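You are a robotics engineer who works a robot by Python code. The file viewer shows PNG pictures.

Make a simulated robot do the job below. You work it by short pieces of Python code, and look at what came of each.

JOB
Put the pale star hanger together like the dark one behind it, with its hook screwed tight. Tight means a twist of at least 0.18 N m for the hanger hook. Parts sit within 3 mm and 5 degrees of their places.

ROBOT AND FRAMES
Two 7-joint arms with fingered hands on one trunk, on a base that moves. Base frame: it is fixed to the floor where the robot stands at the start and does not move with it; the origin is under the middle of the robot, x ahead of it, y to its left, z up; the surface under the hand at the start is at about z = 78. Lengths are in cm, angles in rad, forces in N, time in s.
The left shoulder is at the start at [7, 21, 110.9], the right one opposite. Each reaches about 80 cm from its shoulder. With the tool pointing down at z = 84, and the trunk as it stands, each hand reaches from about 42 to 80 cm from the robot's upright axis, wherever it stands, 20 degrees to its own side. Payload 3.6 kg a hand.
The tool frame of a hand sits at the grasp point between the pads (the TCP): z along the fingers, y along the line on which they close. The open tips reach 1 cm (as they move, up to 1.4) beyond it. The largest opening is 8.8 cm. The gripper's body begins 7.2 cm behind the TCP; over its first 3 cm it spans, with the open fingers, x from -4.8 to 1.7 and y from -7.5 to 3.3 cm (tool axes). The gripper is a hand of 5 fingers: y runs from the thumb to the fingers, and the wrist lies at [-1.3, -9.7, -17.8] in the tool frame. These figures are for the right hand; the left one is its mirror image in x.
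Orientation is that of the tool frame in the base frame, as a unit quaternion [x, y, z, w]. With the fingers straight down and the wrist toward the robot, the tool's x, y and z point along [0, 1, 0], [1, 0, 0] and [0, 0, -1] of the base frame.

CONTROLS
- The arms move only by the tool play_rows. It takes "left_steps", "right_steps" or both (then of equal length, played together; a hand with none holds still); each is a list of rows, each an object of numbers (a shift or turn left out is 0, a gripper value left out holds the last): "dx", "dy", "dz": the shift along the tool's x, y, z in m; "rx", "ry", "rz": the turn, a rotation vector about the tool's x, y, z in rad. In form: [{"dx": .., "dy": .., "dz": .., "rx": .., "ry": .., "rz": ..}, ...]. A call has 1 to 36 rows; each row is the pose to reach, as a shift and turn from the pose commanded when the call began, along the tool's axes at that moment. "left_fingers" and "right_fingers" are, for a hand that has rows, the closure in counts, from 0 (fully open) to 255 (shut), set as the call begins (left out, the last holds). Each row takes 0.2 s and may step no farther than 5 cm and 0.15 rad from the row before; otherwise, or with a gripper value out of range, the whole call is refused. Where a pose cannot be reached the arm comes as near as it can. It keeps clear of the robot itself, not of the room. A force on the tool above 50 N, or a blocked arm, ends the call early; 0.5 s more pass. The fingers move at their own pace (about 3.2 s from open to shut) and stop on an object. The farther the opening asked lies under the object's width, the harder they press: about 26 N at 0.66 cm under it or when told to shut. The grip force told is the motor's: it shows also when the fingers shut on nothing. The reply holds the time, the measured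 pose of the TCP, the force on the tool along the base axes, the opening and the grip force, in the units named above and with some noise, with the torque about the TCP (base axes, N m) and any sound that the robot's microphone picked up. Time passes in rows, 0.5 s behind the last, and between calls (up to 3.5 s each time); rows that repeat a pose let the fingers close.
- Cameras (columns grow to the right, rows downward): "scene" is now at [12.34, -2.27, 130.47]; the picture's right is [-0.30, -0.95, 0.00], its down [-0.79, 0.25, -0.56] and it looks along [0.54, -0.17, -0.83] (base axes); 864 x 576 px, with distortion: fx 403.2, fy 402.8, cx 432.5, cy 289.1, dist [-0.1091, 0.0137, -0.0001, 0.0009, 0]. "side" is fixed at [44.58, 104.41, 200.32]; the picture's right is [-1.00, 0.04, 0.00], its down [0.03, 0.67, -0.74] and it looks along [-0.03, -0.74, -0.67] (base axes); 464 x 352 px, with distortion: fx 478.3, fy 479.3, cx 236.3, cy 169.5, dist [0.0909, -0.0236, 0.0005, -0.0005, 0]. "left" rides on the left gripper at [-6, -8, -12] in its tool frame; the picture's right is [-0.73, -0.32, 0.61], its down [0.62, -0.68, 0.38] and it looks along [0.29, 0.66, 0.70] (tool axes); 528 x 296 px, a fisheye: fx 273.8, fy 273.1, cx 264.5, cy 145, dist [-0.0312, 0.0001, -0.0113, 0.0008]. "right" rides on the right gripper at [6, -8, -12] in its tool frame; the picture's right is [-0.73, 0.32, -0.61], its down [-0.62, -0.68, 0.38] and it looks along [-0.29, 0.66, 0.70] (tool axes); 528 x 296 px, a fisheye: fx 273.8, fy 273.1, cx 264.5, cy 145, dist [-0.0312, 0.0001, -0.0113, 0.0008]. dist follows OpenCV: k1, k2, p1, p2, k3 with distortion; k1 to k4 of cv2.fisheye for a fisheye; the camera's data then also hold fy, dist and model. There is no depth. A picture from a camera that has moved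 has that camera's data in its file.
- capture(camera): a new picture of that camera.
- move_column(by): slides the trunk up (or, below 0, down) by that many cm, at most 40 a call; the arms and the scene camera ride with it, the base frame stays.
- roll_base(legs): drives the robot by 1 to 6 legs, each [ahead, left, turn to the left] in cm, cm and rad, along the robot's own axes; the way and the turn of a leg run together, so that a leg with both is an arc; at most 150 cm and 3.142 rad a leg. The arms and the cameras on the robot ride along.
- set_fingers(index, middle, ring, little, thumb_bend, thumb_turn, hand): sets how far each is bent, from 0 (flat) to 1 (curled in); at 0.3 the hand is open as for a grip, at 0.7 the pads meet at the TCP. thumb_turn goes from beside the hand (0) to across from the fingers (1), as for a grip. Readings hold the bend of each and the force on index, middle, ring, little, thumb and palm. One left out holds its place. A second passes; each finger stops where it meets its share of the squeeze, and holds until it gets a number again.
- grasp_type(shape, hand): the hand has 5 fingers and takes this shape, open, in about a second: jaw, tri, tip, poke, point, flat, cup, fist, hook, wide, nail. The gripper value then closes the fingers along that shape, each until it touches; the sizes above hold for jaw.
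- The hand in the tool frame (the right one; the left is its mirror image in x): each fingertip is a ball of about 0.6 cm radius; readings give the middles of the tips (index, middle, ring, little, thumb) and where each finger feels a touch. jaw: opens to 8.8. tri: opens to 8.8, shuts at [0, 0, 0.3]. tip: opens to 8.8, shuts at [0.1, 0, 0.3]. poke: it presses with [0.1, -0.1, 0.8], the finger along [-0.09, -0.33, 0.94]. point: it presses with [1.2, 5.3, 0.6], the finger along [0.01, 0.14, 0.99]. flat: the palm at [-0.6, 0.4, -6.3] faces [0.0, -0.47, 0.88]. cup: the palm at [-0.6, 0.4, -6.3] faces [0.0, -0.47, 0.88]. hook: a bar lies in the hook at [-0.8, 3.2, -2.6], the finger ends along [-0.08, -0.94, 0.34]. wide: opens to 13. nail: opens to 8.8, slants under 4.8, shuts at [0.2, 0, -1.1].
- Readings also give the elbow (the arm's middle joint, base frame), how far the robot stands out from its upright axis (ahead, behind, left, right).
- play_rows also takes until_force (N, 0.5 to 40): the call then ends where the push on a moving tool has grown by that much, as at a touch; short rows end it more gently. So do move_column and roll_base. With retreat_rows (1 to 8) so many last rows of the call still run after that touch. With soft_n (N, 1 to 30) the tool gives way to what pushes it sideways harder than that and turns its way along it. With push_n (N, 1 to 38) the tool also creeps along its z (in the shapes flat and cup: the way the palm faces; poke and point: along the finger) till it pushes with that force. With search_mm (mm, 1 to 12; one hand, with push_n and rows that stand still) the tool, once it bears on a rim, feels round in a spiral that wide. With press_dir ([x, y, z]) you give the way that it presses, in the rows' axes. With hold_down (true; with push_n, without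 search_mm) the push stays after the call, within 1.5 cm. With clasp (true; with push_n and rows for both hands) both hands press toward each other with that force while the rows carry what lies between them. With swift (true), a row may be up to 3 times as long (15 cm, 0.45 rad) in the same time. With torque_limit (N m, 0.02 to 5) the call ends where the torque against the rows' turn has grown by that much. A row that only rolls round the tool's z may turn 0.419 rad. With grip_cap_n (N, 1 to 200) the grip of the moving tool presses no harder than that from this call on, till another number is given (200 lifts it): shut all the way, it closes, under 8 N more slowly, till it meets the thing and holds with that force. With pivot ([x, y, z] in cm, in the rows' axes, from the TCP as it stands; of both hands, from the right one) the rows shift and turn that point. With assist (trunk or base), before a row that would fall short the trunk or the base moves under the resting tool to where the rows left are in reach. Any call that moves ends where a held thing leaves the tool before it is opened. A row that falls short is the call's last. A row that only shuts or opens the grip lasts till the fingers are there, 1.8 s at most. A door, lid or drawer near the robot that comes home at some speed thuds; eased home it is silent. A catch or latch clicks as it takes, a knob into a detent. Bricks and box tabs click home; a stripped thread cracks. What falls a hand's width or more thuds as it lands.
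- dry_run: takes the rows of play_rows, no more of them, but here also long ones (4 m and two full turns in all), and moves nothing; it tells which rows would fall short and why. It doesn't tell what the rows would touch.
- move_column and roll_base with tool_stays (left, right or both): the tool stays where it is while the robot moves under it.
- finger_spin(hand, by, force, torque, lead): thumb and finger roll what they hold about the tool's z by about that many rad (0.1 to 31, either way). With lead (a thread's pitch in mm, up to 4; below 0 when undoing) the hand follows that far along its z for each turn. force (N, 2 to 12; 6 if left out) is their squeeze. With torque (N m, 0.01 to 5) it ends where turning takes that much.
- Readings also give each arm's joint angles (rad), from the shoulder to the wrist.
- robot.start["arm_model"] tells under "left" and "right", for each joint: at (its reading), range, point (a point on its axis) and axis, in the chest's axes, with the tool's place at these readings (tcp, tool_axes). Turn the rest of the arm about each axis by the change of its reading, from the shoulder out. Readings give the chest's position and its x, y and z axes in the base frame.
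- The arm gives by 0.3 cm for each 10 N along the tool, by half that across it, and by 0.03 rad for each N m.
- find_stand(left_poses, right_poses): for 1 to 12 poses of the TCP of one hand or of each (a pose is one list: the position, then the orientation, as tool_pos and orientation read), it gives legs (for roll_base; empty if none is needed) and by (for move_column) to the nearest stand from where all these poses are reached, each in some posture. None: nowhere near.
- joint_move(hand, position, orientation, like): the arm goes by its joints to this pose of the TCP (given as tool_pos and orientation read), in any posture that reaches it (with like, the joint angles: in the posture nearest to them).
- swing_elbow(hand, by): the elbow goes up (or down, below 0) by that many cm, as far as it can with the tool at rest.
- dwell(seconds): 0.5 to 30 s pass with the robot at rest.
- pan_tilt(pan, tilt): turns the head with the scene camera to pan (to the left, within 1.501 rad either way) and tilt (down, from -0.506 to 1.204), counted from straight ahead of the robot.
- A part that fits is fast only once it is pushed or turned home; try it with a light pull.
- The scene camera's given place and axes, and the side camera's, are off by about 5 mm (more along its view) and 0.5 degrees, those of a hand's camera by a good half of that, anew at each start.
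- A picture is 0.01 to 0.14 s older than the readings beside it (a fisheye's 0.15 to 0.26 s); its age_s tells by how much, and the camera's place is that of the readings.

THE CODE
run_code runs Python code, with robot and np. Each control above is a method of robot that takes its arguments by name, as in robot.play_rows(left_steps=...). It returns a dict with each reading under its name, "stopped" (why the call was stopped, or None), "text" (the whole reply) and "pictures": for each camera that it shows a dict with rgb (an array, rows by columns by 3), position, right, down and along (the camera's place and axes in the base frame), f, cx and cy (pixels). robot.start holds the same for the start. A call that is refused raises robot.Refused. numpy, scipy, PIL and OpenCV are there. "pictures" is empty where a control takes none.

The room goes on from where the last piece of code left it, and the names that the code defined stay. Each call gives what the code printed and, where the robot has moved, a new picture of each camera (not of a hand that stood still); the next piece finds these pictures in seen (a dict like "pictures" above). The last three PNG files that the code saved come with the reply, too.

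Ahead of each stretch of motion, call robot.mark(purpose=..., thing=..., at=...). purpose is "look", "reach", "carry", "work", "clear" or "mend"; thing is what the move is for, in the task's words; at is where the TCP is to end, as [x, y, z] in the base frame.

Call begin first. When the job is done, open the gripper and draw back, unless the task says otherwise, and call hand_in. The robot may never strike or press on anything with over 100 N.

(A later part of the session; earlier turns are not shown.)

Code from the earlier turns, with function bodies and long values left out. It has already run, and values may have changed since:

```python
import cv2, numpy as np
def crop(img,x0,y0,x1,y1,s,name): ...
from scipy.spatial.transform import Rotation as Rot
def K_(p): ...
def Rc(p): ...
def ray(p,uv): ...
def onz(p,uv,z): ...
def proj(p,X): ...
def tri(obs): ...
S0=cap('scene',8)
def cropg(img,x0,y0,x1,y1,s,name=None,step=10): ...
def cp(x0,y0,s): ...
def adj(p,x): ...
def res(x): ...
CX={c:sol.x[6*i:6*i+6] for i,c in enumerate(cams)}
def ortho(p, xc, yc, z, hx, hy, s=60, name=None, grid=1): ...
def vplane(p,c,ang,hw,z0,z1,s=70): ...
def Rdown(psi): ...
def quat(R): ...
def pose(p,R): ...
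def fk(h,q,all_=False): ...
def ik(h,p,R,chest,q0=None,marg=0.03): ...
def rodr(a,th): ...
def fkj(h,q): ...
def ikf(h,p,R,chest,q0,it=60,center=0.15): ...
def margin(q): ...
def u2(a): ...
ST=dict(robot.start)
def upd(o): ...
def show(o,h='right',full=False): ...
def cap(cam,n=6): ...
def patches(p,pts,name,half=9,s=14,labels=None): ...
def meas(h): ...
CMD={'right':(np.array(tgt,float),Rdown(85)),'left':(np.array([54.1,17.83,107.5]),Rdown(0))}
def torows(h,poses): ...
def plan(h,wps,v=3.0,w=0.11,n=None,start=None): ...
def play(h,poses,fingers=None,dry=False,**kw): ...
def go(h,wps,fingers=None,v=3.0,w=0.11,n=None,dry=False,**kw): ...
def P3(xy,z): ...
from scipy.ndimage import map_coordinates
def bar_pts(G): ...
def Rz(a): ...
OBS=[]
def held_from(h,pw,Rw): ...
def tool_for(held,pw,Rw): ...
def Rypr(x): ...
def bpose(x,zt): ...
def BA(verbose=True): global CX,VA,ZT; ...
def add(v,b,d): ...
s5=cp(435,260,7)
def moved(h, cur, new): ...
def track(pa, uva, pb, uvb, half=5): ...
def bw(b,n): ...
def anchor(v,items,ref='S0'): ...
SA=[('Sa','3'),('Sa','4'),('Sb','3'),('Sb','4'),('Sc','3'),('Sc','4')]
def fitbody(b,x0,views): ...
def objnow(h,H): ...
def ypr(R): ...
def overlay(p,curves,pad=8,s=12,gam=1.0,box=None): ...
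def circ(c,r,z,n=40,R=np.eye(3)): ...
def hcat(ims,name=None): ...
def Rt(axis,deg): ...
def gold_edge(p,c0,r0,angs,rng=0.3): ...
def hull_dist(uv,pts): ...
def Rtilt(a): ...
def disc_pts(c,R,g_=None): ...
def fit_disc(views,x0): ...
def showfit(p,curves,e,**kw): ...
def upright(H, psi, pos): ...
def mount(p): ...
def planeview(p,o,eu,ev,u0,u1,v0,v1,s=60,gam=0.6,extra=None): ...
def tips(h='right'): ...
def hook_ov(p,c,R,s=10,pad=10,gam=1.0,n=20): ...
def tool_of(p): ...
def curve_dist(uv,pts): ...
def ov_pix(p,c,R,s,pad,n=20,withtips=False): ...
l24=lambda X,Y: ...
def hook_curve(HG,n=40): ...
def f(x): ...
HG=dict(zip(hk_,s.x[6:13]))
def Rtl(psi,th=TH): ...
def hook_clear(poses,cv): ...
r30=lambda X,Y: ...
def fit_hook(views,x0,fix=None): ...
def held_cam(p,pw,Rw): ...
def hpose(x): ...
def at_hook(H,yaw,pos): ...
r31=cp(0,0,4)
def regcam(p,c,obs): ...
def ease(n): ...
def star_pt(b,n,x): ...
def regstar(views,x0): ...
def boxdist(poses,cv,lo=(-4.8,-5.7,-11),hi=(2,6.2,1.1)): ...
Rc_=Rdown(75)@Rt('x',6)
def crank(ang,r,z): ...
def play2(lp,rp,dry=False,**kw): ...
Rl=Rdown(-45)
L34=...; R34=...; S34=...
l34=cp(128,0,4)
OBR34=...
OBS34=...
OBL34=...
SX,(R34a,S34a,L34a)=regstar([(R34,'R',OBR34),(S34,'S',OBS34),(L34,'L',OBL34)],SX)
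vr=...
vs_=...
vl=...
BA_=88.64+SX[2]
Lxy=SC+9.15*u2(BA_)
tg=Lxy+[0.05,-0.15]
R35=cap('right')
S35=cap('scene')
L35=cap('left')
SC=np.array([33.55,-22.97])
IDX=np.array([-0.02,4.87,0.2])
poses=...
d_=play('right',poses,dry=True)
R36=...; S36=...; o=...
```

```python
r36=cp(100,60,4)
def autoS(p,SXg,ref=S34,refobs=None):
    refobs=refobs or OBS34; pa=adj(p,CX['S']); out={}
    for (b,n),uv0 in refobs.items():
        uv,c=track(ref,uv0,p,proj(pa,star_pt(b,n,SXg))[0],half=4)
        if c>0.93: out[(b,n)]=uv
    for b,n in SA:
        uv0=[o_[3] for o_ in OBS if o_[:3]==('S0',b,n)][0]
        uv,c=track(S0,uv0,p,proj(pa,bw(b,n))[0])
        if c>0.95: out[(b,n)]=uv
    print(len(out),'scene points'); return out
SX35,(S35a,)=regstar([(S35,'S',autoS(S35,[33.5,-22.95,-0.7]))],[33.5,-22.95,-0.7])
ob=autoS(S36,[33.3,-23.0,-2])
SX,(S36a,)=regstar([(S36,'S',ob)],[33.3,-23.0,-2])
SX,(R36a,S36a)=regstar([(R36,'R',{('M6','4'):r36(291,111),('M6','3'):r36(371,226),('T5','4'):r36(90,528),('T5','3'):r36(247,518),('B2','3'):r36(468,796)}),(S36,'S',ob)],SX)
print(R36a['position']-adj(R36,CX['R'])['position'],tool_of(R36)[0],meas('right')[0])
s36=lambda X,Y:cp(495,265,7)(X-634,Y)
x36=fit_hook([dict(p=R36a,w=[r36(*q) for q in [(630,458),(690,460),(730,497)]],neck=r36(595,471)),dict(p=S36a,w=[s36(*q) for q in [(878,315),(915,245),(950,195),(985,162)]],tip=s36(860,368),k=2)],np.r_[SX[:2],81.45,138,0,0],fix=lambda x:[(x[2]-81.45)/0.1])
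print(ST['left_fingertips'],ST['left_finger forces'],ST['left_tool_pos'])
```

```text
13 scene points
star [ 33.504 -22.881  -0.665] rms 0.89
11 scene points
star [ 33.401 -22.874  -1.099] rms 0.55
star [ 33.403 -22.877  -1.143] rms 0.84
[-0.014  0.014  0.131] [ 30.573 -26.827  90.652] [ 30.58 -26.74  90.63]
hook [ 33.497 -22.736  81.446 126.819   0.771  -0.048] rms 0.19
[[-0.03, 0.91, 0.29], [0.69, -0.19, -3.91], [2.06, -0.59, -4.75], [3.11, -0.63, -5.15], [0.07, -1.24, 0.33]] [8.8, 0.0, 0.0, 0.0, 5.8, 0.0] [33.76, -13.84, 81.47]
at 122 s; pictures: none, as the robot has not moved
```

```python
SC=np.array([33.45,-22.85])
def fpose(s_,n_,z): return (P3(SC+s_*u2(75)+n_*u2(-15),z)-Rc_@IDX,Rc_)
def stroke(z,a0=100,r=1.85): return [crank(a,r,z) for a in np.arange(a0,-81,-15)]
def around(z): return [fpose(s_,n_,z) for s_,n_ in [(-2.7,1.1),(-3.65,0.6),(-3.75,-0.6),(-2.9,-1.5),(-1.4,-1.8),(0.1,-1.8),(1.1,-1.45)]]
Z=90.1
p0,R0_=CMD['right']; print(np.degrees(Rot.from_matrix(R0_@Rc_.T).as_rotvec()))
free=[crank(165,1.9,Z-0.05),crank(170,2.7,Z),crank(155,3.6,Z),crank(130,3.8,Z),crank(103,3.5,Z),crank(75,2.6,Z),crank(40,1.95,Z),crank(10,1.85,Z)]
d_=play('right',free+stroke(Z,-5)+around(Z)+stroke(Z),dry=True)
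if d_['text'].startswith('every'):
    o=play('right',free); print(o['right_contact_force'],o['right_finger forces'])
    o=play('right',stroke(Z,-5),until_force=5); show(o); print(o['left_contact_force'],o.get('left_still pressing with'),tips()[0][:2]-SC)
    R37=cap('right',2); R37=cap('right'); S37=cap('scene'); L37=cap('left')
    cropg(255*(R37['f32']/255)**0.8,100,60,380,296,4,'a.png',20)
    hcat([cropg(255*(p['f32']/255)**0.8,495,265,585,355,7) for p in (S36,S37)],'b.png')
```

```text
[0. 0. 0.]
every row is in reach
right fingertips at the last pose, as now bent (base frame): [[33.8, -24.4, 90.2], [33.3, -29.3, 95.0], [34.5, -29.7, 95.7], [35.5, -30.1, 96.2], [31.2, -34.0, 91.4]]
rows 8 err [-0.004  0.202  0.372] [-0.095  0.259 -0.087]
[-0.7, 0.3, -0.4] [0.0, 0.0, 0.0, 0.0, 0.1, 0.1]
rows 6 err [-0.004  0.185  0.162] [-0.224  0.154 -0.194]
t 125.9 stopped: None
  tool_pos [32.5, -29.14, 90.97]
  orientation [0.132, 0.99, -0.054, -0.008]
  contact_force [2.0, 1.3, -0.5]
  moment [0.03, -0.04, -0.05]
  width 7.7
  gripper_force 0.1
  bend [0.3, 0.93, 0.95, 0.96, 0.34, 0.97]
  finger forces [1.8, 0.1, 0.0, 0.0, 0.0, 0.0]
  fingertips [[-0.01, 4.95, 0.13], [-0.76, -0.32, -4.0], [-2.06, -0.57, -4.73], [-3.11, -0.67, -5.19], [-0.07, -4.98, 0.16]]
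  joint angles [1.763, 1.686, -1.791, 2.32, 1.89, -1.152, -0.747]
  chest [0.04, 0.02, 110.83]
  * left_still pressing with 14
  * left_touch [[-0.32, 1.07, 1.01], None, None, None, [-0.21, -1.18, 1.02]]
  * right_touch [[0.35, 4.75, -0.14], None, None, None, None]
  * right joints allow a turn about the tool's z of [0.524, -0.873]
[-1.6, -0.3, 14.8] 14 [ 0.345 -1.558]
at 128 s; pictures: scene, right, side, a.png, b.png
```

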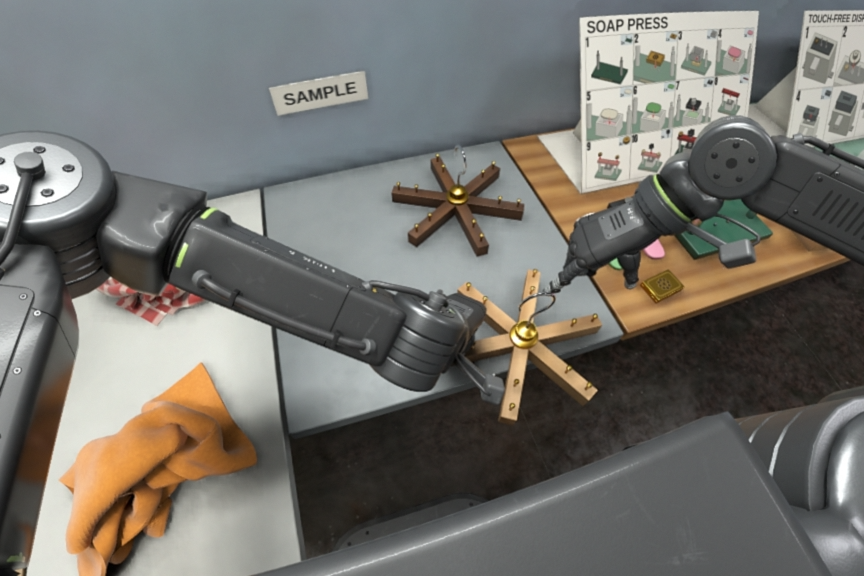

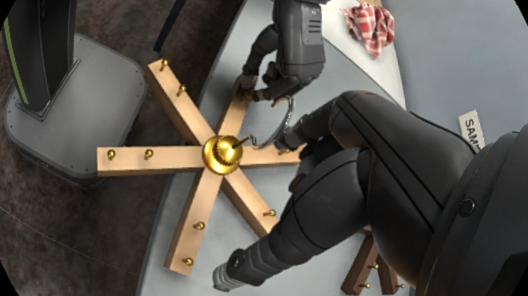

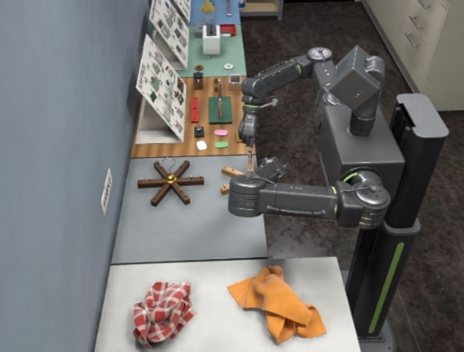

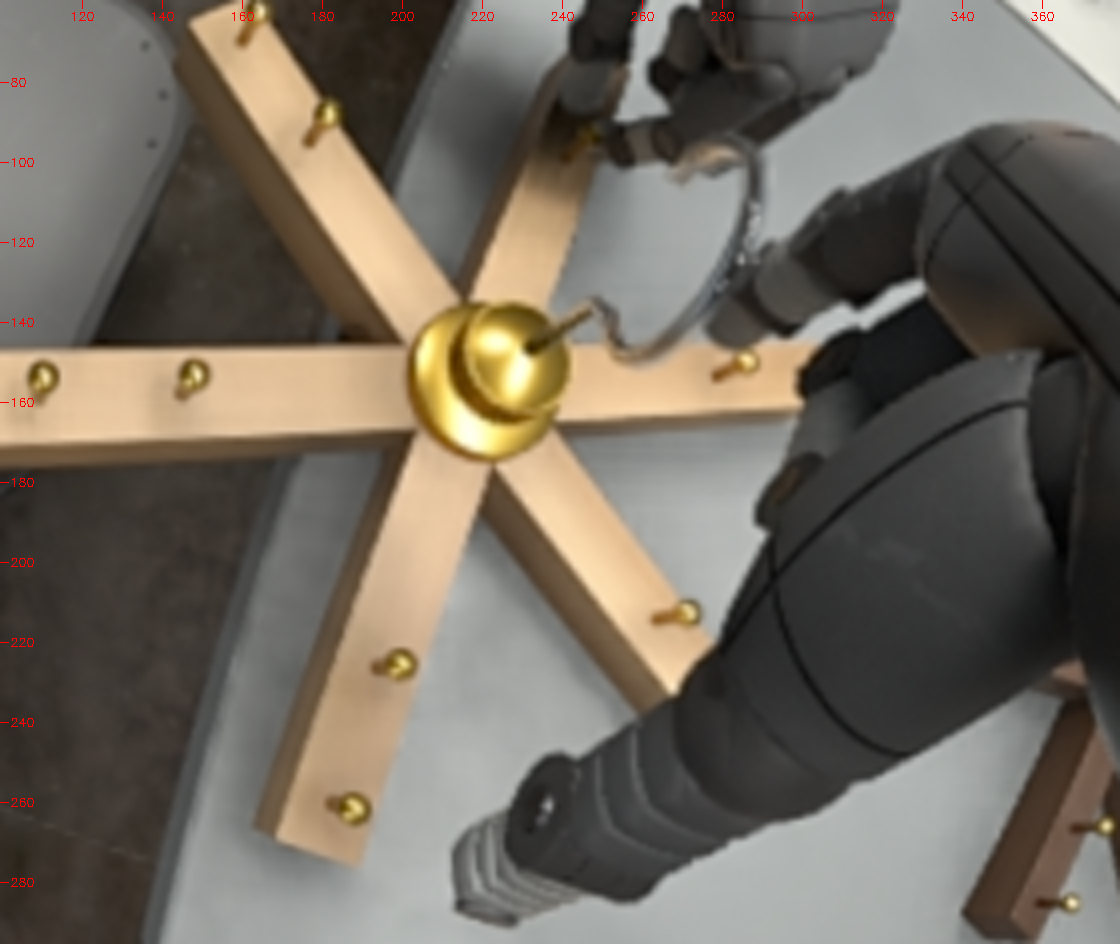

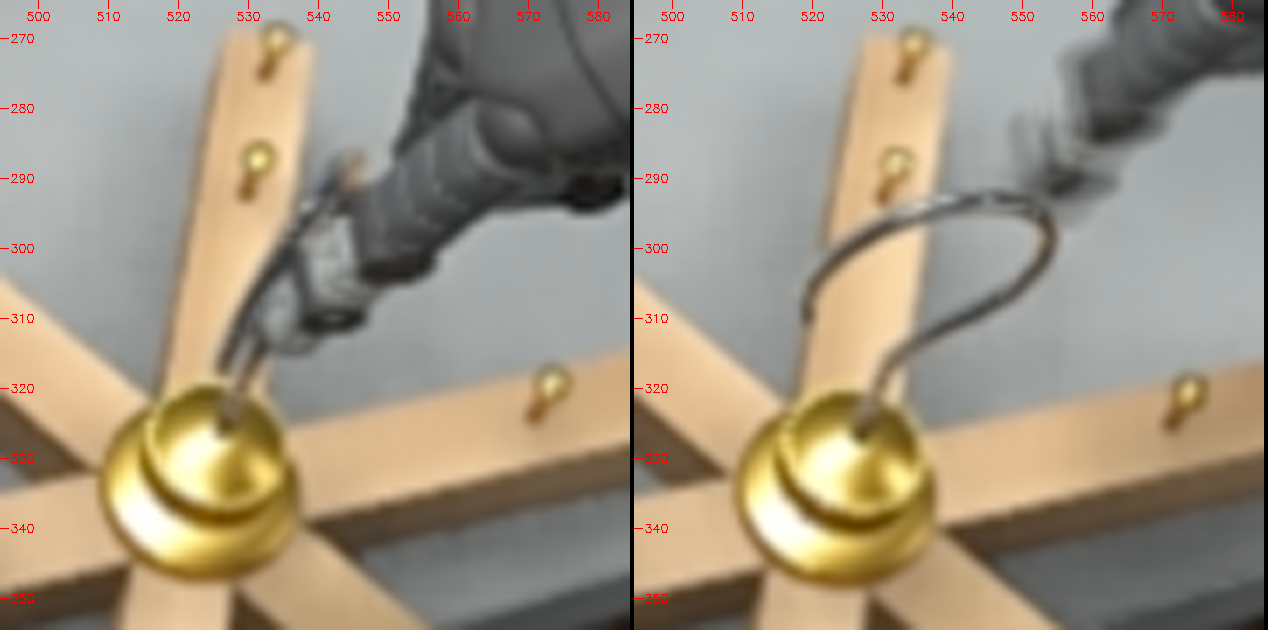

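```python
R38=cap('right'); S38=cap('scene'); L38=cap('left')
print(tool_of(R37)[0],R37['possd'],tool_of(R38)[0],R38['possd'],CMD['right'][0])
play('right',[CMD['right']],dry=True)
SX,(S38a,)=regstar([(S38,'S',autoS(S38,SX))],SX)
def yaw_search(p,c,rng,zs=(0,)):
    # brightness ridge response along the projected bow, for a quick yaw estimate
    g_=p['f32']; resp=np.linalg.norm(g_-cv2.medianBlur(p['rgb'],9),axis=-1); best=[]
    cv=hook_curve(HG,40)[:44]
    for y in rng:
        for dz in zs:
            uv=proj(p,c+[0,0,dz]+cv@Rz(y).T); best.append((np.minimum(map_coordinates(resp,[uv[:,1],uv[:,0]],order=1),50).mean(),y,dz))
    return max(best)
sc_,yw,dz=yaw_search(S38a,P3(SX,81.4),range(40,120,2),(-0.2,-0.1,0,0.1)); print(sc_,yw,dz)
hcat([hook_ov(S38a,P3(SX,81.4+dz),Rz(yw),s=8,pad=20,gam=0.8),hook_ov(adj(R38,CX['R']),P3(SX,81.4+dz),Rz(yw),s=5,pad=20,gam=0.8)],'a.png')
hcat([cropg(255*(p['f32']/255)**0.8,275,20,360,105,8) for p in (L35,L38)],'c.png')
```

```text
[ 32.513 -29.305  90.923] [0.019 0.008 0.005] [ 32.495 -29.326  90.924] [0. 0. 0.] [ 32.504 -29.325  90.808]
every row is in reach
right fingertips at the last pose, as now bent (base frame): [[33.8, -24.4, 90.3], [33.3, -29.3, 95.0], [34.5, -29.7, 95.7], [35.5, -30.1, 96.2], [31.2, -34.0, 91.4]]
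13 scene points
star [ 33.284 -22.851  -1.541] rms 1.18
47.60691 86 -0.1
at 128 s; pictures: scene, side, a.png, c.png
```

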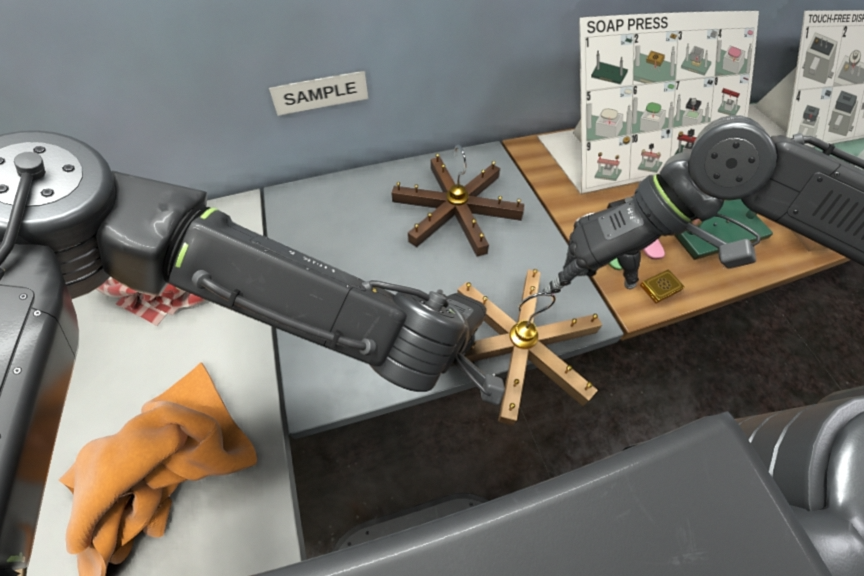

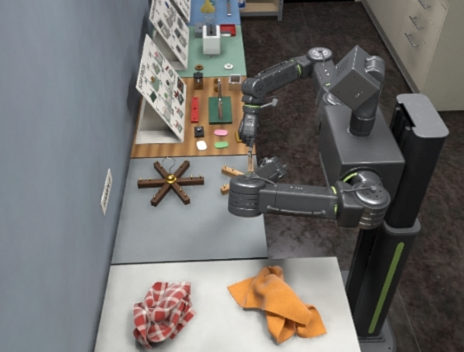

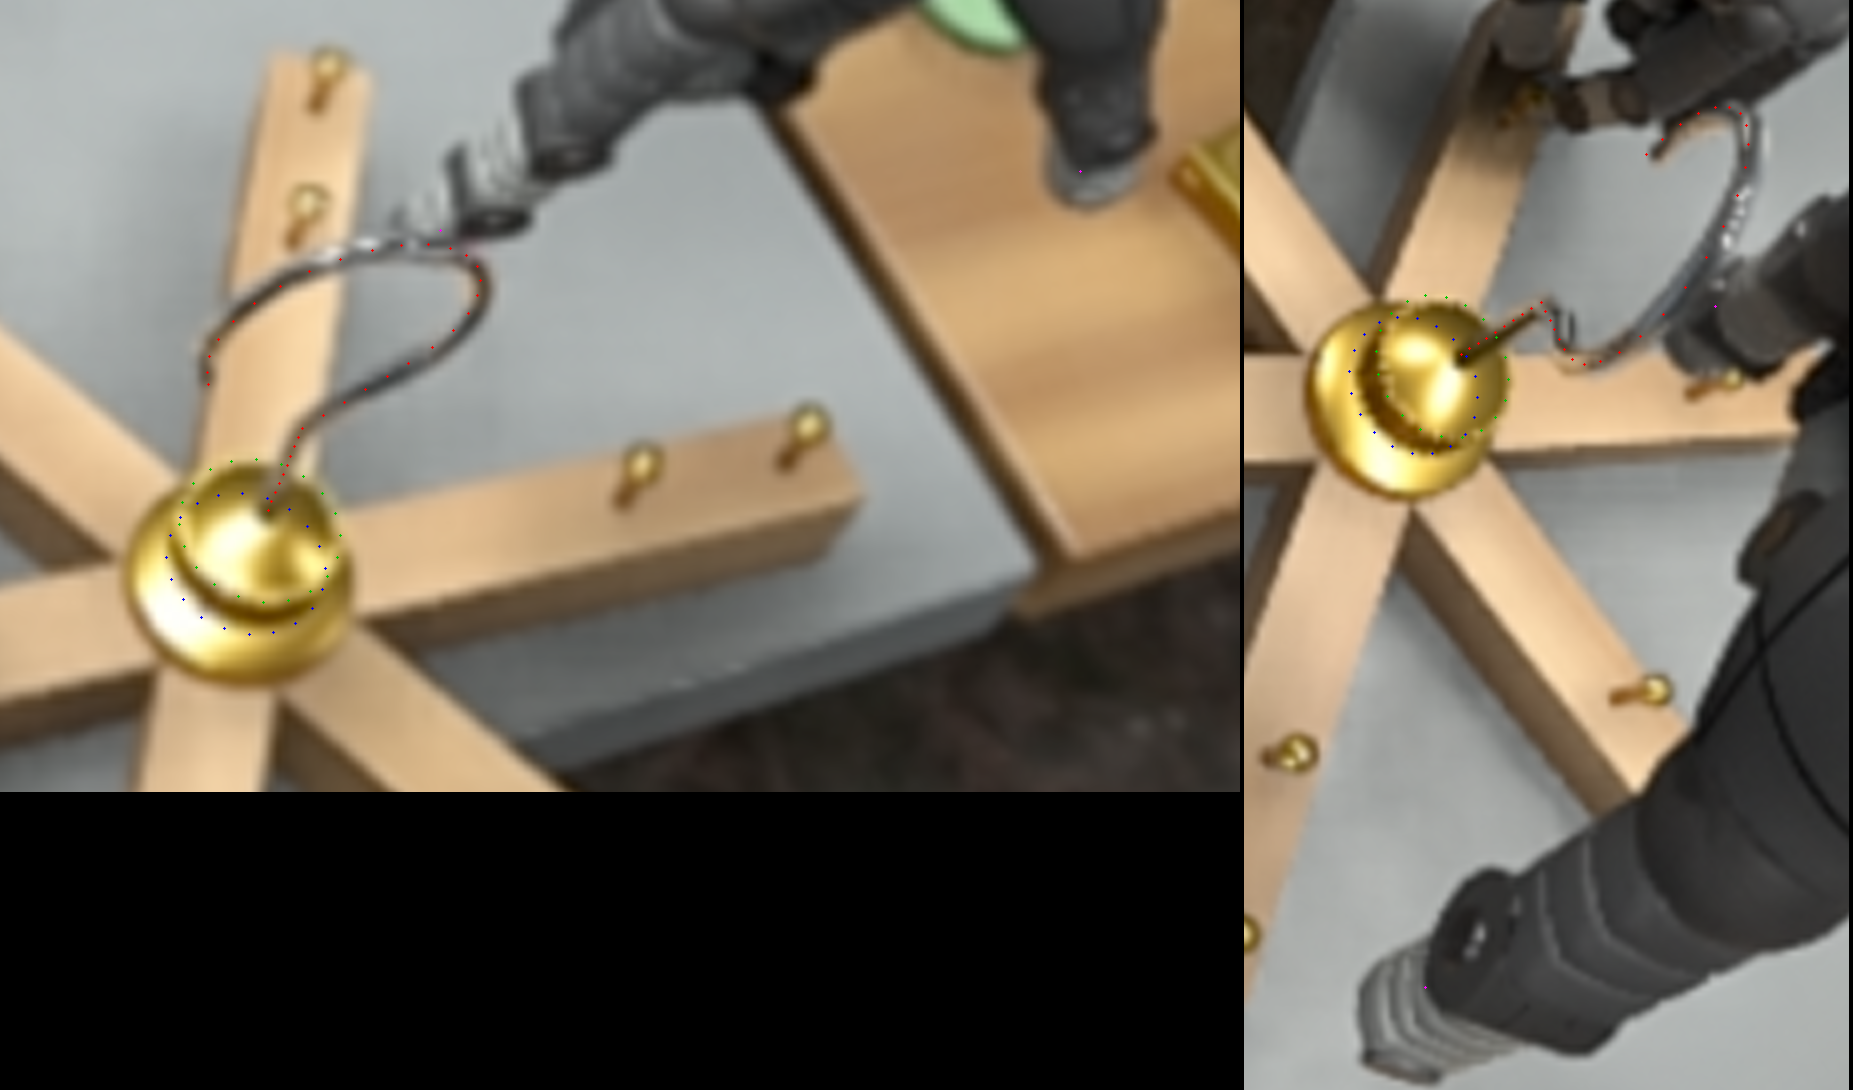

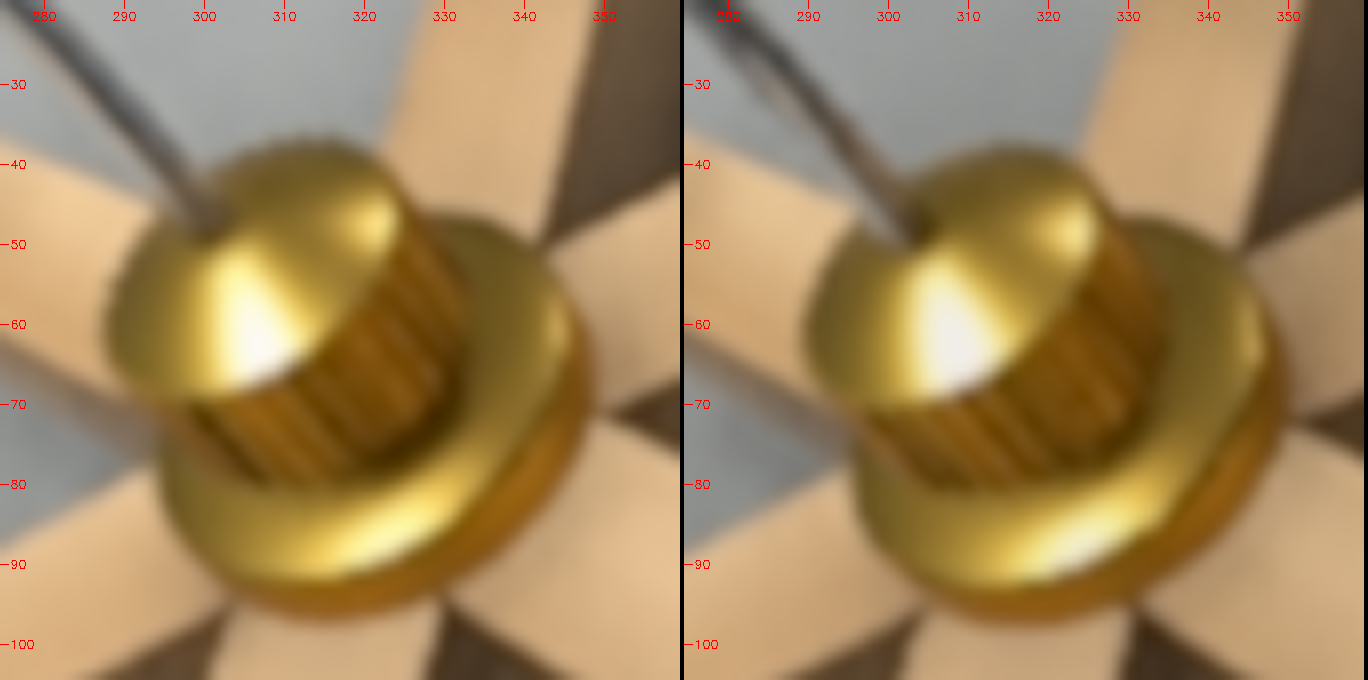

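```python
import inspect
print(SC, IDX, HG)
print(CMD['right'], meas('right'))
print(tips('right'))
print(ST['text'] if 'text' in ST else ST.keys())
```

```text
[ 33.45 -22.85] [-0.02  4.87  0.2 ] {'r': np.float64(2.207111152194377), 'zc': np.float64(7.717012275230919), 'a0': np.float64(-13.279175437407824), 'a1': np.float64(227.31626913141994), 'zs': np.float64(4.6554967910122915), 'uc': np.float64(0.009398906949034435), 'lt': np.float64(0.39399309559162515)}
(array([ 32.504, -29.325,  90.808]), array([[-0.966,  0.257, -0.027],
       [ 0.259,  0.961, -0.101],
       [ 0.   , -0.105, -0.995]])) (array([ 32.5 , -29.14,  90.97]), array([[-0.965,  0.26 , -0.03 ],
       [ 0.262,  0.959, -0.105],
       [ 0.002, -0.109, -0.994]]))
[[ 33.795 -24.408  90.301]
 [ 33.27  -29.227  94.98 ]
 [ 34.482 -29.731  95.731]
 [ 35.483 -30.054  96.197]
 [ 31.266 -33.953  91.354]]
time: 125.9
left_tool_pos: [33.85, -13.94, 81.56]
left_orientation: [0.923, 0.384, -0.002, 0.003]
left_contact_force: [-1.6, -0.3, 14.8]
left_still pressing with: 14
left_moment: [0.03, 0.04, -0.06]
left_width: 0.42
left_gripper_force: 0.0
left_shape: tip
left_bend: [0.68, 0.93, 0.95, 0.96, 0.69, 1.0]
left_finger forces: [7.5, 0.0, 0.0, 0.0, 7.5, 0.0]
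left_fingertips: [[-0.13, 0.8, 0.31], [0.69, -0.19, -3.91], [2.06, -0.59, -4.75], [3.11, -0.63, -5.15], [0.08, -0.94, 0.27]]
left_touch: [[-0.32, 1.07, 1.01], -, -, -, [-0.21, -1.18, 1.02]]
left_joint angles: [1.669, -0.014, -2.04, 2.049, 0.695, -1.037, 1.656]
left_elbow: [37.66, 17.74, 112.4]
right_tool_pos: [32.5, -29.14, 90.97]
right_orientation: [0.132, 0.99, -0.054, -0.008]
right_contact_force: [2.0, 1.3, -0.5]
right_moment: [0.03, -0.04, -0.05]
right_width: 7.7
right_gripper_force: 0.1
right_shape: tip
right_bend: [0.3, 0.93, 0.95, 0.96, 0.34, 0.97]
right_finger forces: [1.8, 0.1, 0.0, 0.0, 0.0, 0.0]
right_fingertips: [[-0.01, 4.95, 0.13], [-0.76, -0.32, -4.0], [-2.06, -0.57, -4.73], [-3.11, -0.67, -5.19], [-0.07, -4.98, 0.16]]
right_touch: [[0.35, 4.75, -0.14], -, -, -, -]
right_joint angles: [1.763, 1.686, -1.791, 2.32, 1.89, -1.152, -0.747]
right_elbow: [6.29, -51.61, 110.14]
right joints allow a turn about the tool's z of: [0.524, -0.873]
trunk travel left (down, up): [-64.4, 29.6]
robot x, y, heading: [0.26, 0.06, 0.001]
stands out: [44.3, 26.7, 27.2, 58.6]
chest position: [0.04, 0.02, 110.83]
chest axes: [[1.0, 0.0, -0.0008], [0.0, 1.0, 0.0009], [0.0008, -0.0009, 1.0]]
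head pan, tilt: [-0.307, 0.97]
at 128 s; pictures: none, as the robot has not moved
```

```python
from PIL import Image
Image.fromarray(S38['rgb']).save('s.png')
Image.fromarray(R38['rgb']).resize((1056,592)).save('r.png')
Image.fromarray(L38['rgb']).resize((1056,592)).save('l.png')
```

```text
at 128 s; pictures: s.png, r.png, l.png
```

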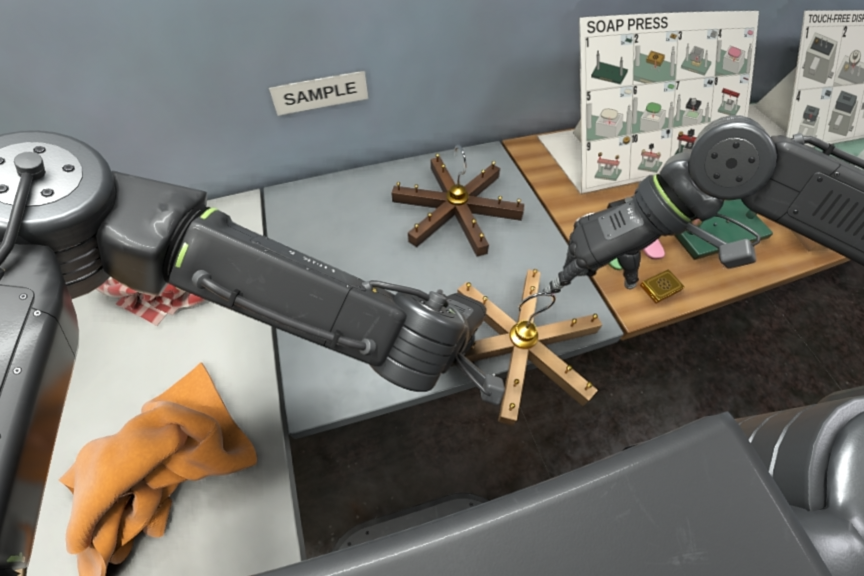

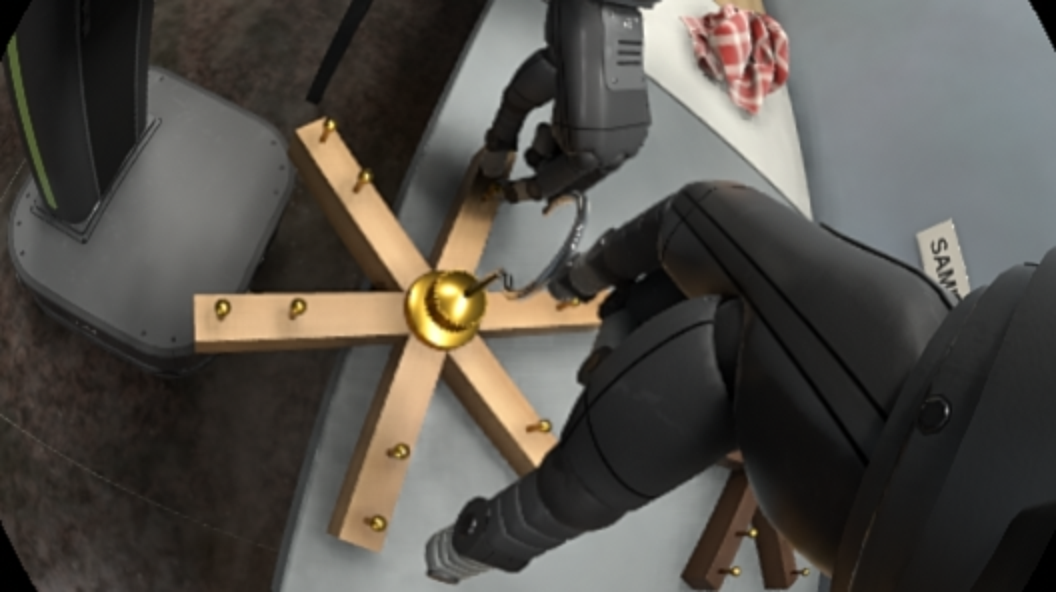

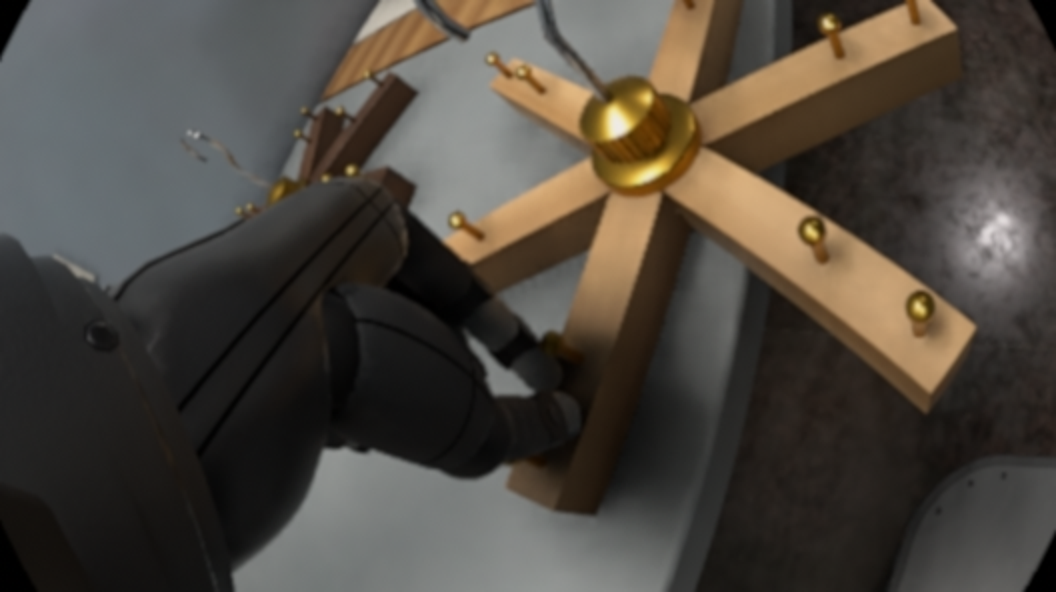

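```python
SC=np.array([33.28,-22.85])
def stroke(z,a0=100,a1=-85,r=1.9): return [crank(a,r,z) for a in np.linspace(a0,a1,13)]
Z=90.0
robot.mark(purpose='work',thing='hanger hook',at=[float(v) for v in crank(-85,1.9,Z)[0]])
o=play('right',[crank(-85,1.9,Z)]+around(Z)); print(o['stopped'],o['right_contact_force'],o['right_finger forces'],tips()[0])
if not o['stopped'] and np.linalg.norm(o['right_contact_force'])<2:
    o=play('right',stroke(Z),until_force=5); show(o); print(o['right_touch'],tips()[0],o['left_contact_force'],o['left_tool_pos'])
R39=adj(cap('right'),CX['R']); S39=adj(cap('scene'),CX['S']); L39=cap('left')
SX,(Sc,)=regstar([(S39,'S',autoS(S39,SX))],SX); print(SX)
print(yaw_search(Sc,P3(SX,81.4),range(0,360,2),(-0.3,-0.2,-0.1,0,0.1)))
hcat([cropg(S39['rgb'],435,260,610,425,4),cropg(R39['rgb'],170,70,340,200,4)],'a.png')
hcat([cropg(L38['rgb'],275,20,360,105,7),cropg(L39['rgb'],275,20,360,105,7)],'b.png')
```

```text
rows 8 err [-0.077 -0.035  0.162] [-0.223  0.16  -0.081]
None [-0.4, -0.2, 0.0] [0.0, 0.1, 0.0, 0.1, 0.0, 0.1] [ 32.051 -21.449  90.071]
rows 13 err [ 0.052 -0.024  0.042] [-0.11   0.139 -0.195]
t 134.7 stopped: None
  tool_pos [32.23, -29.42, 90.75]
  orientation [0.132, 0.99, -0.053, -0.008]
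  contact_force [2.0, -1.7, 0.6]
  moment [0.0, -0.04, -0.05]
  width 8.21
  gripper_force 0.2
  bend [0.31, 0.93, 0.95, 0.96, 0.34, 0.97]
  finger forces [1.8, 0.1, 0.0, 0.0, 0.0, 0.0]
  fingertips [[0.02, 4.87, 0.27], [-0.76, -0.32, -4.0], [-2.06, -0.57, -4.73], [-3.11, -0.67, -5.19], [-0.07, -4.98, 0.16]]
  joint angles [1.773, 1.696, -1.805, 2.325, 1.887, -1.154, -0.752]
  chest [0.15, -0.13, 110.89]
  * left_still pressing with 14
  * left_touch [[-0.33, 0.86, 1.04], None, None, None, [-0.31, -1.12, 0.99]]
  * right_touch [[0.56, 4.81, -0.14], None, None, None, None]
  * right joints allow a turn about the tool's z of [0.524, -0.873]
[[0.56, 4.81, -0.14], None, None, None, None] [ 33.471 -24.77   89.96 ] [-0.1, -1.6, 12.8] [33.9, -14.14, 81.43]
13 scene points
star [ 33.303 -23.084  -1.236] rms 1.4
[ 33.303 -23.084  -1.236]
(np.float32(48.316837), 262, -0.1)
at 136 s; pictures: scene, side, a.png, b.png
```

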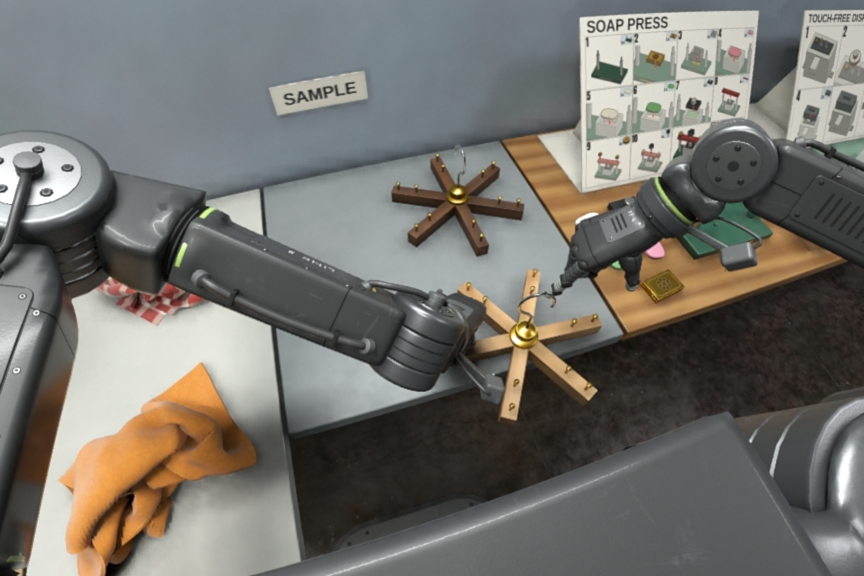

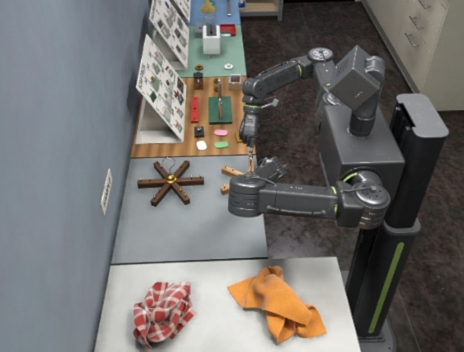

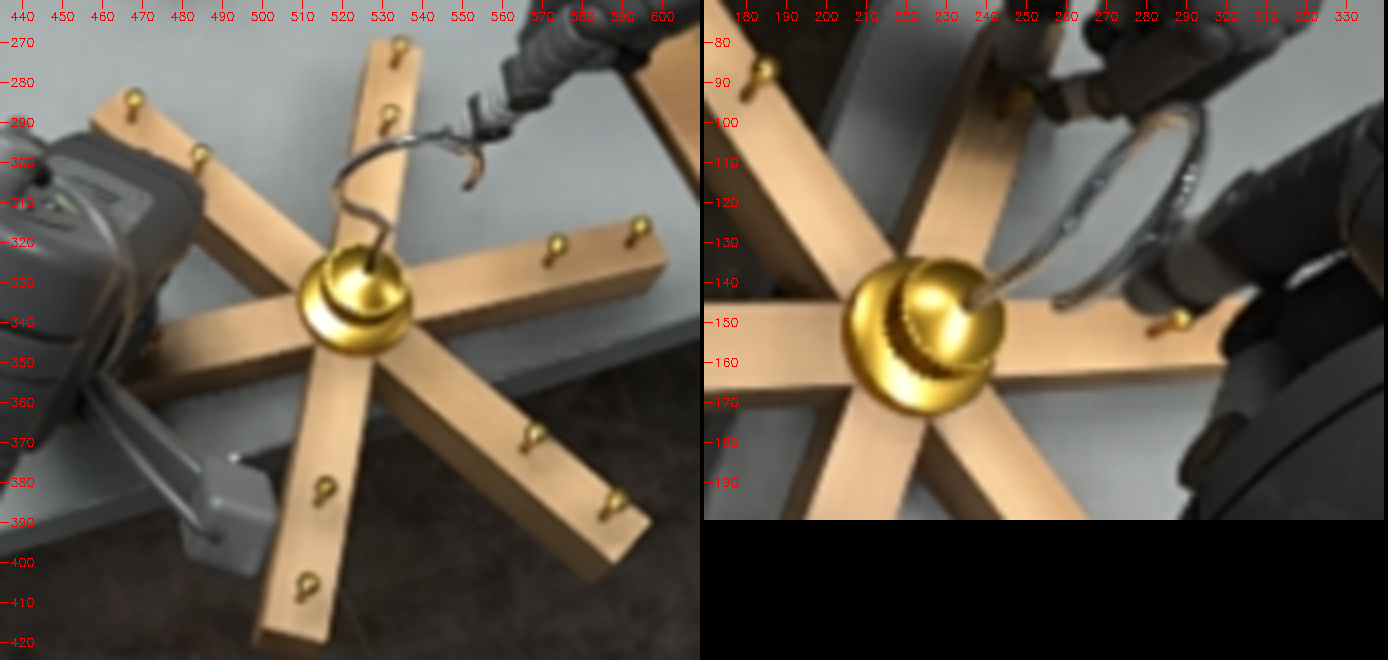

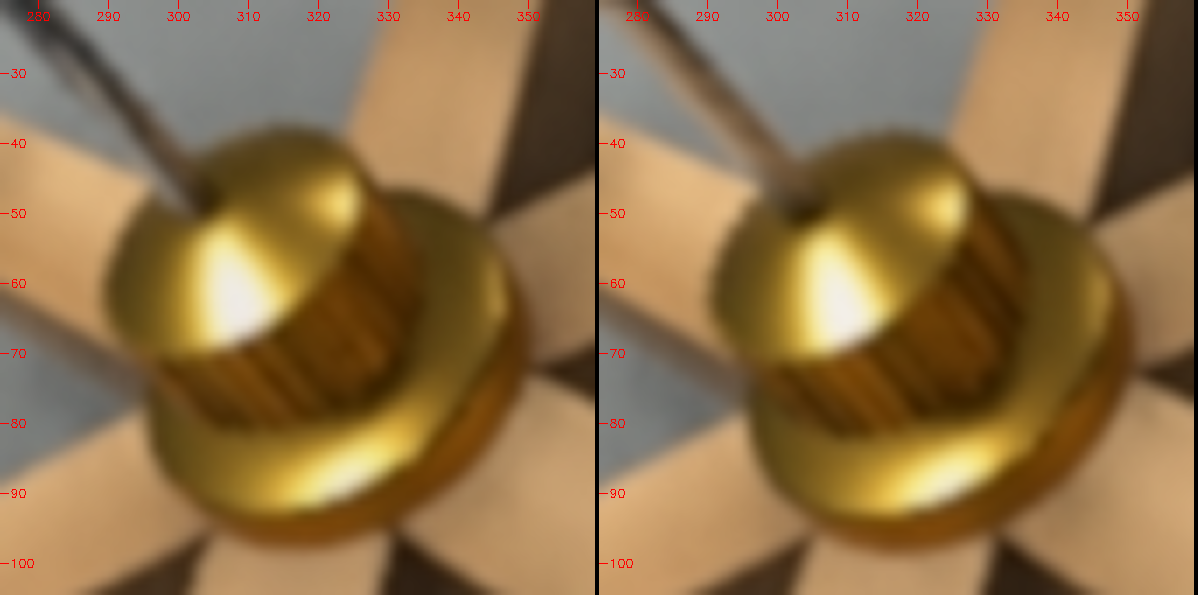

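```python
from scipy.ndimage import map_coordinates, gaussian_filter
from scipy.optimize import least_squares
def shift_of(A,B,poly):
    m=np.zeros(A['rgb'].shape[:2],np.uint8); cv2.fillPoly(m,[np.array(poly,np.int32)],1)
    yy,xx=np.nonzero(m); a=A['f32'][yy,xx]
    def r(d): return (np.stack([map_coordinates(B['f32'][...,c],[yy+d[1],xx+d[0]],order=3) for c in range(3)],1)-a).ravel()
    return least_squares(r,[0.1,0.1],loss='soft_l1',f_scale=5,diff_step=1e-2,x_scale=1).x
NUT=[(287,62),(290,52),(297,56),(305,56),(310,48),(306,38),(318,35),(328,43),(328,54),(316,68),(300,73),(291,70)]
DISC=[(294,84),(300,84),(312,88),(330,84),(341,68),(338,46),(348,52),(354,68),(346,88),(330,99),(308,101),(297,94)]
def sink(A,B):
    a,b=shift_of(A,B,NUT),shift_of(A,B,DISC); return a,b,(a-b)@np.array([0.62,0.78])
for nm,B in (('35',L35),('39',L39)): print(nm,sink(L38,B))
```

```text
35 (array([-1.926, -0.832]), array([-1.541, -0.74 ]), np.float64(-0.31056328444932313))
39 (array([0.821, 0.83 ]), array([0.447, 0.518]), np.float64(0.47608951856233533))
at 136 s; pictures: none, as the robot has not moved
```

```python
def stroke(z,a0=100,a1=-89,r=1.9): return [crank(a,r,z) for a in np.linspace(a0,a1,13)]
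def state():
    global SX,SC,Sc
    S_=adj(cap('scene',4),CX['S']); L_=cap('left',4)
    SX,(Sc,)=regstar([(S_,'S',autoS(S_,SX))],SX); SC=SX[:2].copy()
    y=yaw_search(Sc,P3(SX,81.3),range(0,360,2),(-0.3,-0.2,-0.1,0,0.1))
    print('  yaw',y,'sink px',sink(L38,L_))
    return S_,L_,y
def cycle(Z):
    robot.mark(purpose='work',thing='hanger hook',at=[float(v) for v in crank(-89,1.9,Z)[0]])
    o=play('right',around(Z)); print(' around',o['stopped'],o['right_contact_force'],o['right_finger forces'],tips()[0])
    if o['stopped'] or np.linalg.norm(o['right_contact_force'])>2: return False
    o=play('right',stroke(Z),until_force=5)
    print(' stroke',o['time'],o['stopped'],o['right_contact_force'],o['right_moment'],o['right_finger forces'],o['right_touch'],tips()[0],'| left',o['left_contact_force'],o['left_moment'],o['left_tool_pos'])
    return not o['stopped'] and o['right_finger forces'][0]<3.5
for k in range(3):
    ok=cycle(Z); S40,L40,y=state()
    if not ok or abs((y[1]-75+90)%180-90)>12 or y[0]<40: break
    Z-=0.04
R40=adj(cap('right'),CX['R'])
hcat([cropg(S40['rgb'],435,260,610,425,4),cropg(R40['rgb'],170,70,340,200,4)],'a.png')
hcat([cropg(L38['rgb'],275,20,360,105,7),cropg(L40['rgb'],275,20,360,105,7)],'b.png')
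```

```text
rows 7 err [0.073 0.085 0.102] [-0.336  0.181  0.034]
 around None [0.4, 0.3, 0.3] [0.1, 0.1, 0.0, 0.0, 0.0, 0.0] [ 32.192 -21.328  90.001]
rows 13 err [-0.006 -0.127  0.172] [-0.239  0.041 -0.188]
 stroke 142.1 None [1.2, -2.8, 1.1] [0.07, -0.01, -0.1] [3.4, 0.0, 0.1, 0.1, 0.1, 0.0] [[0.39, 4.85, 0.14], None, None, None, None] [ 33.165 -25.233  90.102] | left [-1.0, -1.5, 14.8] [-0.05, 0.0, 0.0] [33.88, -14.12, 81.45]
13 scene points
star [ 33.261 -23.077  -1.398] rms 1.48
  yaw (np.float32(49.31312), 86, -0.3) sink px (array([2.227, 1.38 ]), array([0.933, 0.667]), np.float64(1.3585180937583687))
rows 7 err [0.012 0.062 0.112] [-0.321  0.295  0.028]
 around None [1.1, 0.3, 0.1] [0.0, 0.0, 0.1, 0.0, 0.1, 0.1] [ 32.185 -21.571  90.108]
rows 13 err [ 0.163  0.11  -0.008] [-0.109  0.151  0.032]
Traceback (most recent call last):
  File "code78", line 17, in <module>
    ok=cycle(Z); S40,L40,y=state()
  File "code78", line 14, in cycle
    print(' stroke',o['time'],o['stopped'],o['right_contact_force'],o['right_moment'],o['right_finger forces'],o['right_touch'],tips()[0],'| left',o['left_contact_force'],o['left_moment'],o['left_tool_pos'])
                                                                                                               ~^^^^^^^^^^^^^^^
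KeyError: 'right_touch'
at 149 s; pictures: scene, side
```

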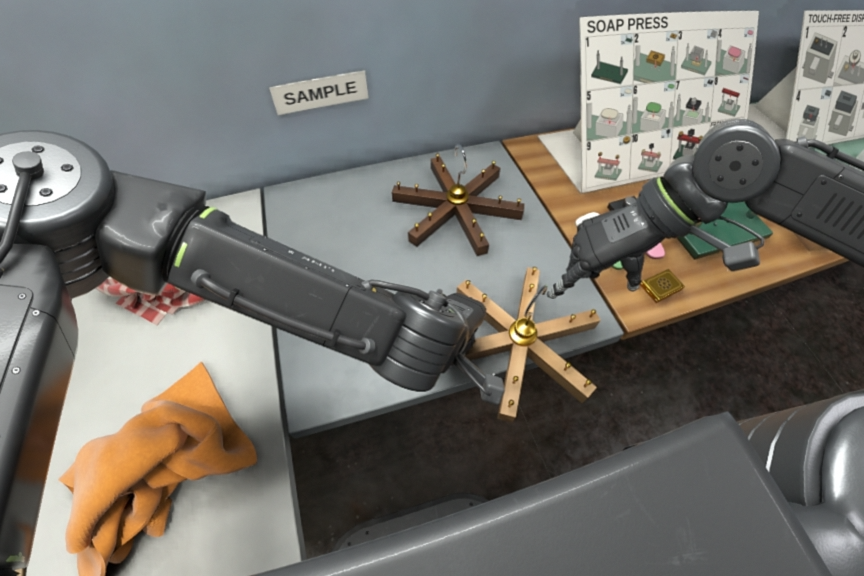

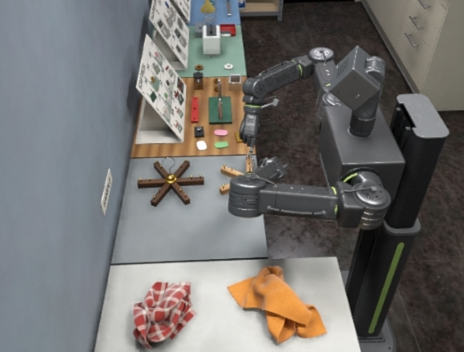

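```python
print(ST['text']); print(tips()[0])
L40b=L40
S41,L41,y=state()
R41=adj(cap('right'),CX['R'])
hcat([cropg(S41['rgb'],435,260,610,425,4),cropg(R41['rgb'],170,70,340,200,4)],'a.png')
hcat([cropg(L38['rgb'],275,20,360,105,6),cropg(L40['rgb'],275,20,360,105,6),cropg(L41['rgb'],275,20,360,105,6)],'b.png')
cropg(S40['rgb'],435,260,610,425,4,'c.png');
```

```text
time: 148.6
left_tool_pos: [33.82, -13.95, 81.3]
left_orientation: [0.923, 0.384, -0.001, 0.002]
left_contact_force: [-0.1, 1.9, 15.8]
left_still pressing with: 14
left_moment: [-0.07, 0.02, 0.03]
left_width: 0.21
left_gripper_force: 0.1
left_shape: tip
left_bend: [0.68, 0.93, 0.95, 0.96, 0.69, 1.0]
left_finger forces: [11.3, 0.0, 0.0, 0.0, 5.1, 0.0]
left_fingertips: [[-0.13, 0.54, 0.33], [0.69, -0.19, -3.91], [2.06, -0.59, -4.75], [3.11, -0.63, -5.15], [-0.02, -0.88, 0.34]]
left_touch: [[-0.34, 0.97, 0.93], -, -, -, [-0.13, -1.05, 1.02]]
left_joint angles: [1.669, -0.01, -2.039, 2.051, 0.695, -1.04, 1.655]
left_elbow: [37.78, 18.05, 112.54]
right_tool_pos: [32.19, -29.52, 90.66]
right_orientation: [0.13, 0.99, -0.053, -0.008]
right_contact_force: [0.2, 0.5, 0.1]
right_moment: [-0.01, -0.02, -0.03]
right_width: 8.17
right_gripper_force: 0.1
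right_shape: tip
right_bend: [0.31, 0.93, 0.95, 0.96, 0.34, 0.98]
right_finger forces: [0.0, 0.1, 0.0, 0.1, 0.0, 0.1]
right_fingertips: [[-0.05, 4.88, 0.13], [-0.76, -0.32, -4.0], [-2.06, -0.57, -4.73], [-3.11, -0.67, -5.19], [-0.07, -4.98, 0.16]]
right_joint angles: [1.717, 1.702, -1.754, 2.321, 1.897, -1.15, -0.77]
right_elbow: [5.98, -51.55, 110.43]
right joints allow a turn about the tool's z of: [0.524, -0.524]
trunk travel left (down, up): [-64.4, 29.6]
robot x, y, heading: [0.26, 0.06, 0.001]
stands out: [44.3, 26.7, 27.2, 58.5]
chest position: [-0.06, -0.14, 110.71]
chest axes: [[1.0, 0.0, -0.0006], [0.0, 1.0, 0.0009], [0.0006, -0.0009, 1.0]]
head pan, tilt: [-0.307, 0.97]
[ 33.487 -24.859  90.008]
13 scene points
star [ 33.735 -23.069  -0.893] rms 1.22
  yaw (np.float32(45.191444), 302, 0) sink px (array([-4.012,  0.663]), array([-5.085, -0.743]), np.float64(1.7619412107412253))
at 149 s; pictures: a.png, b.png, c.png
```

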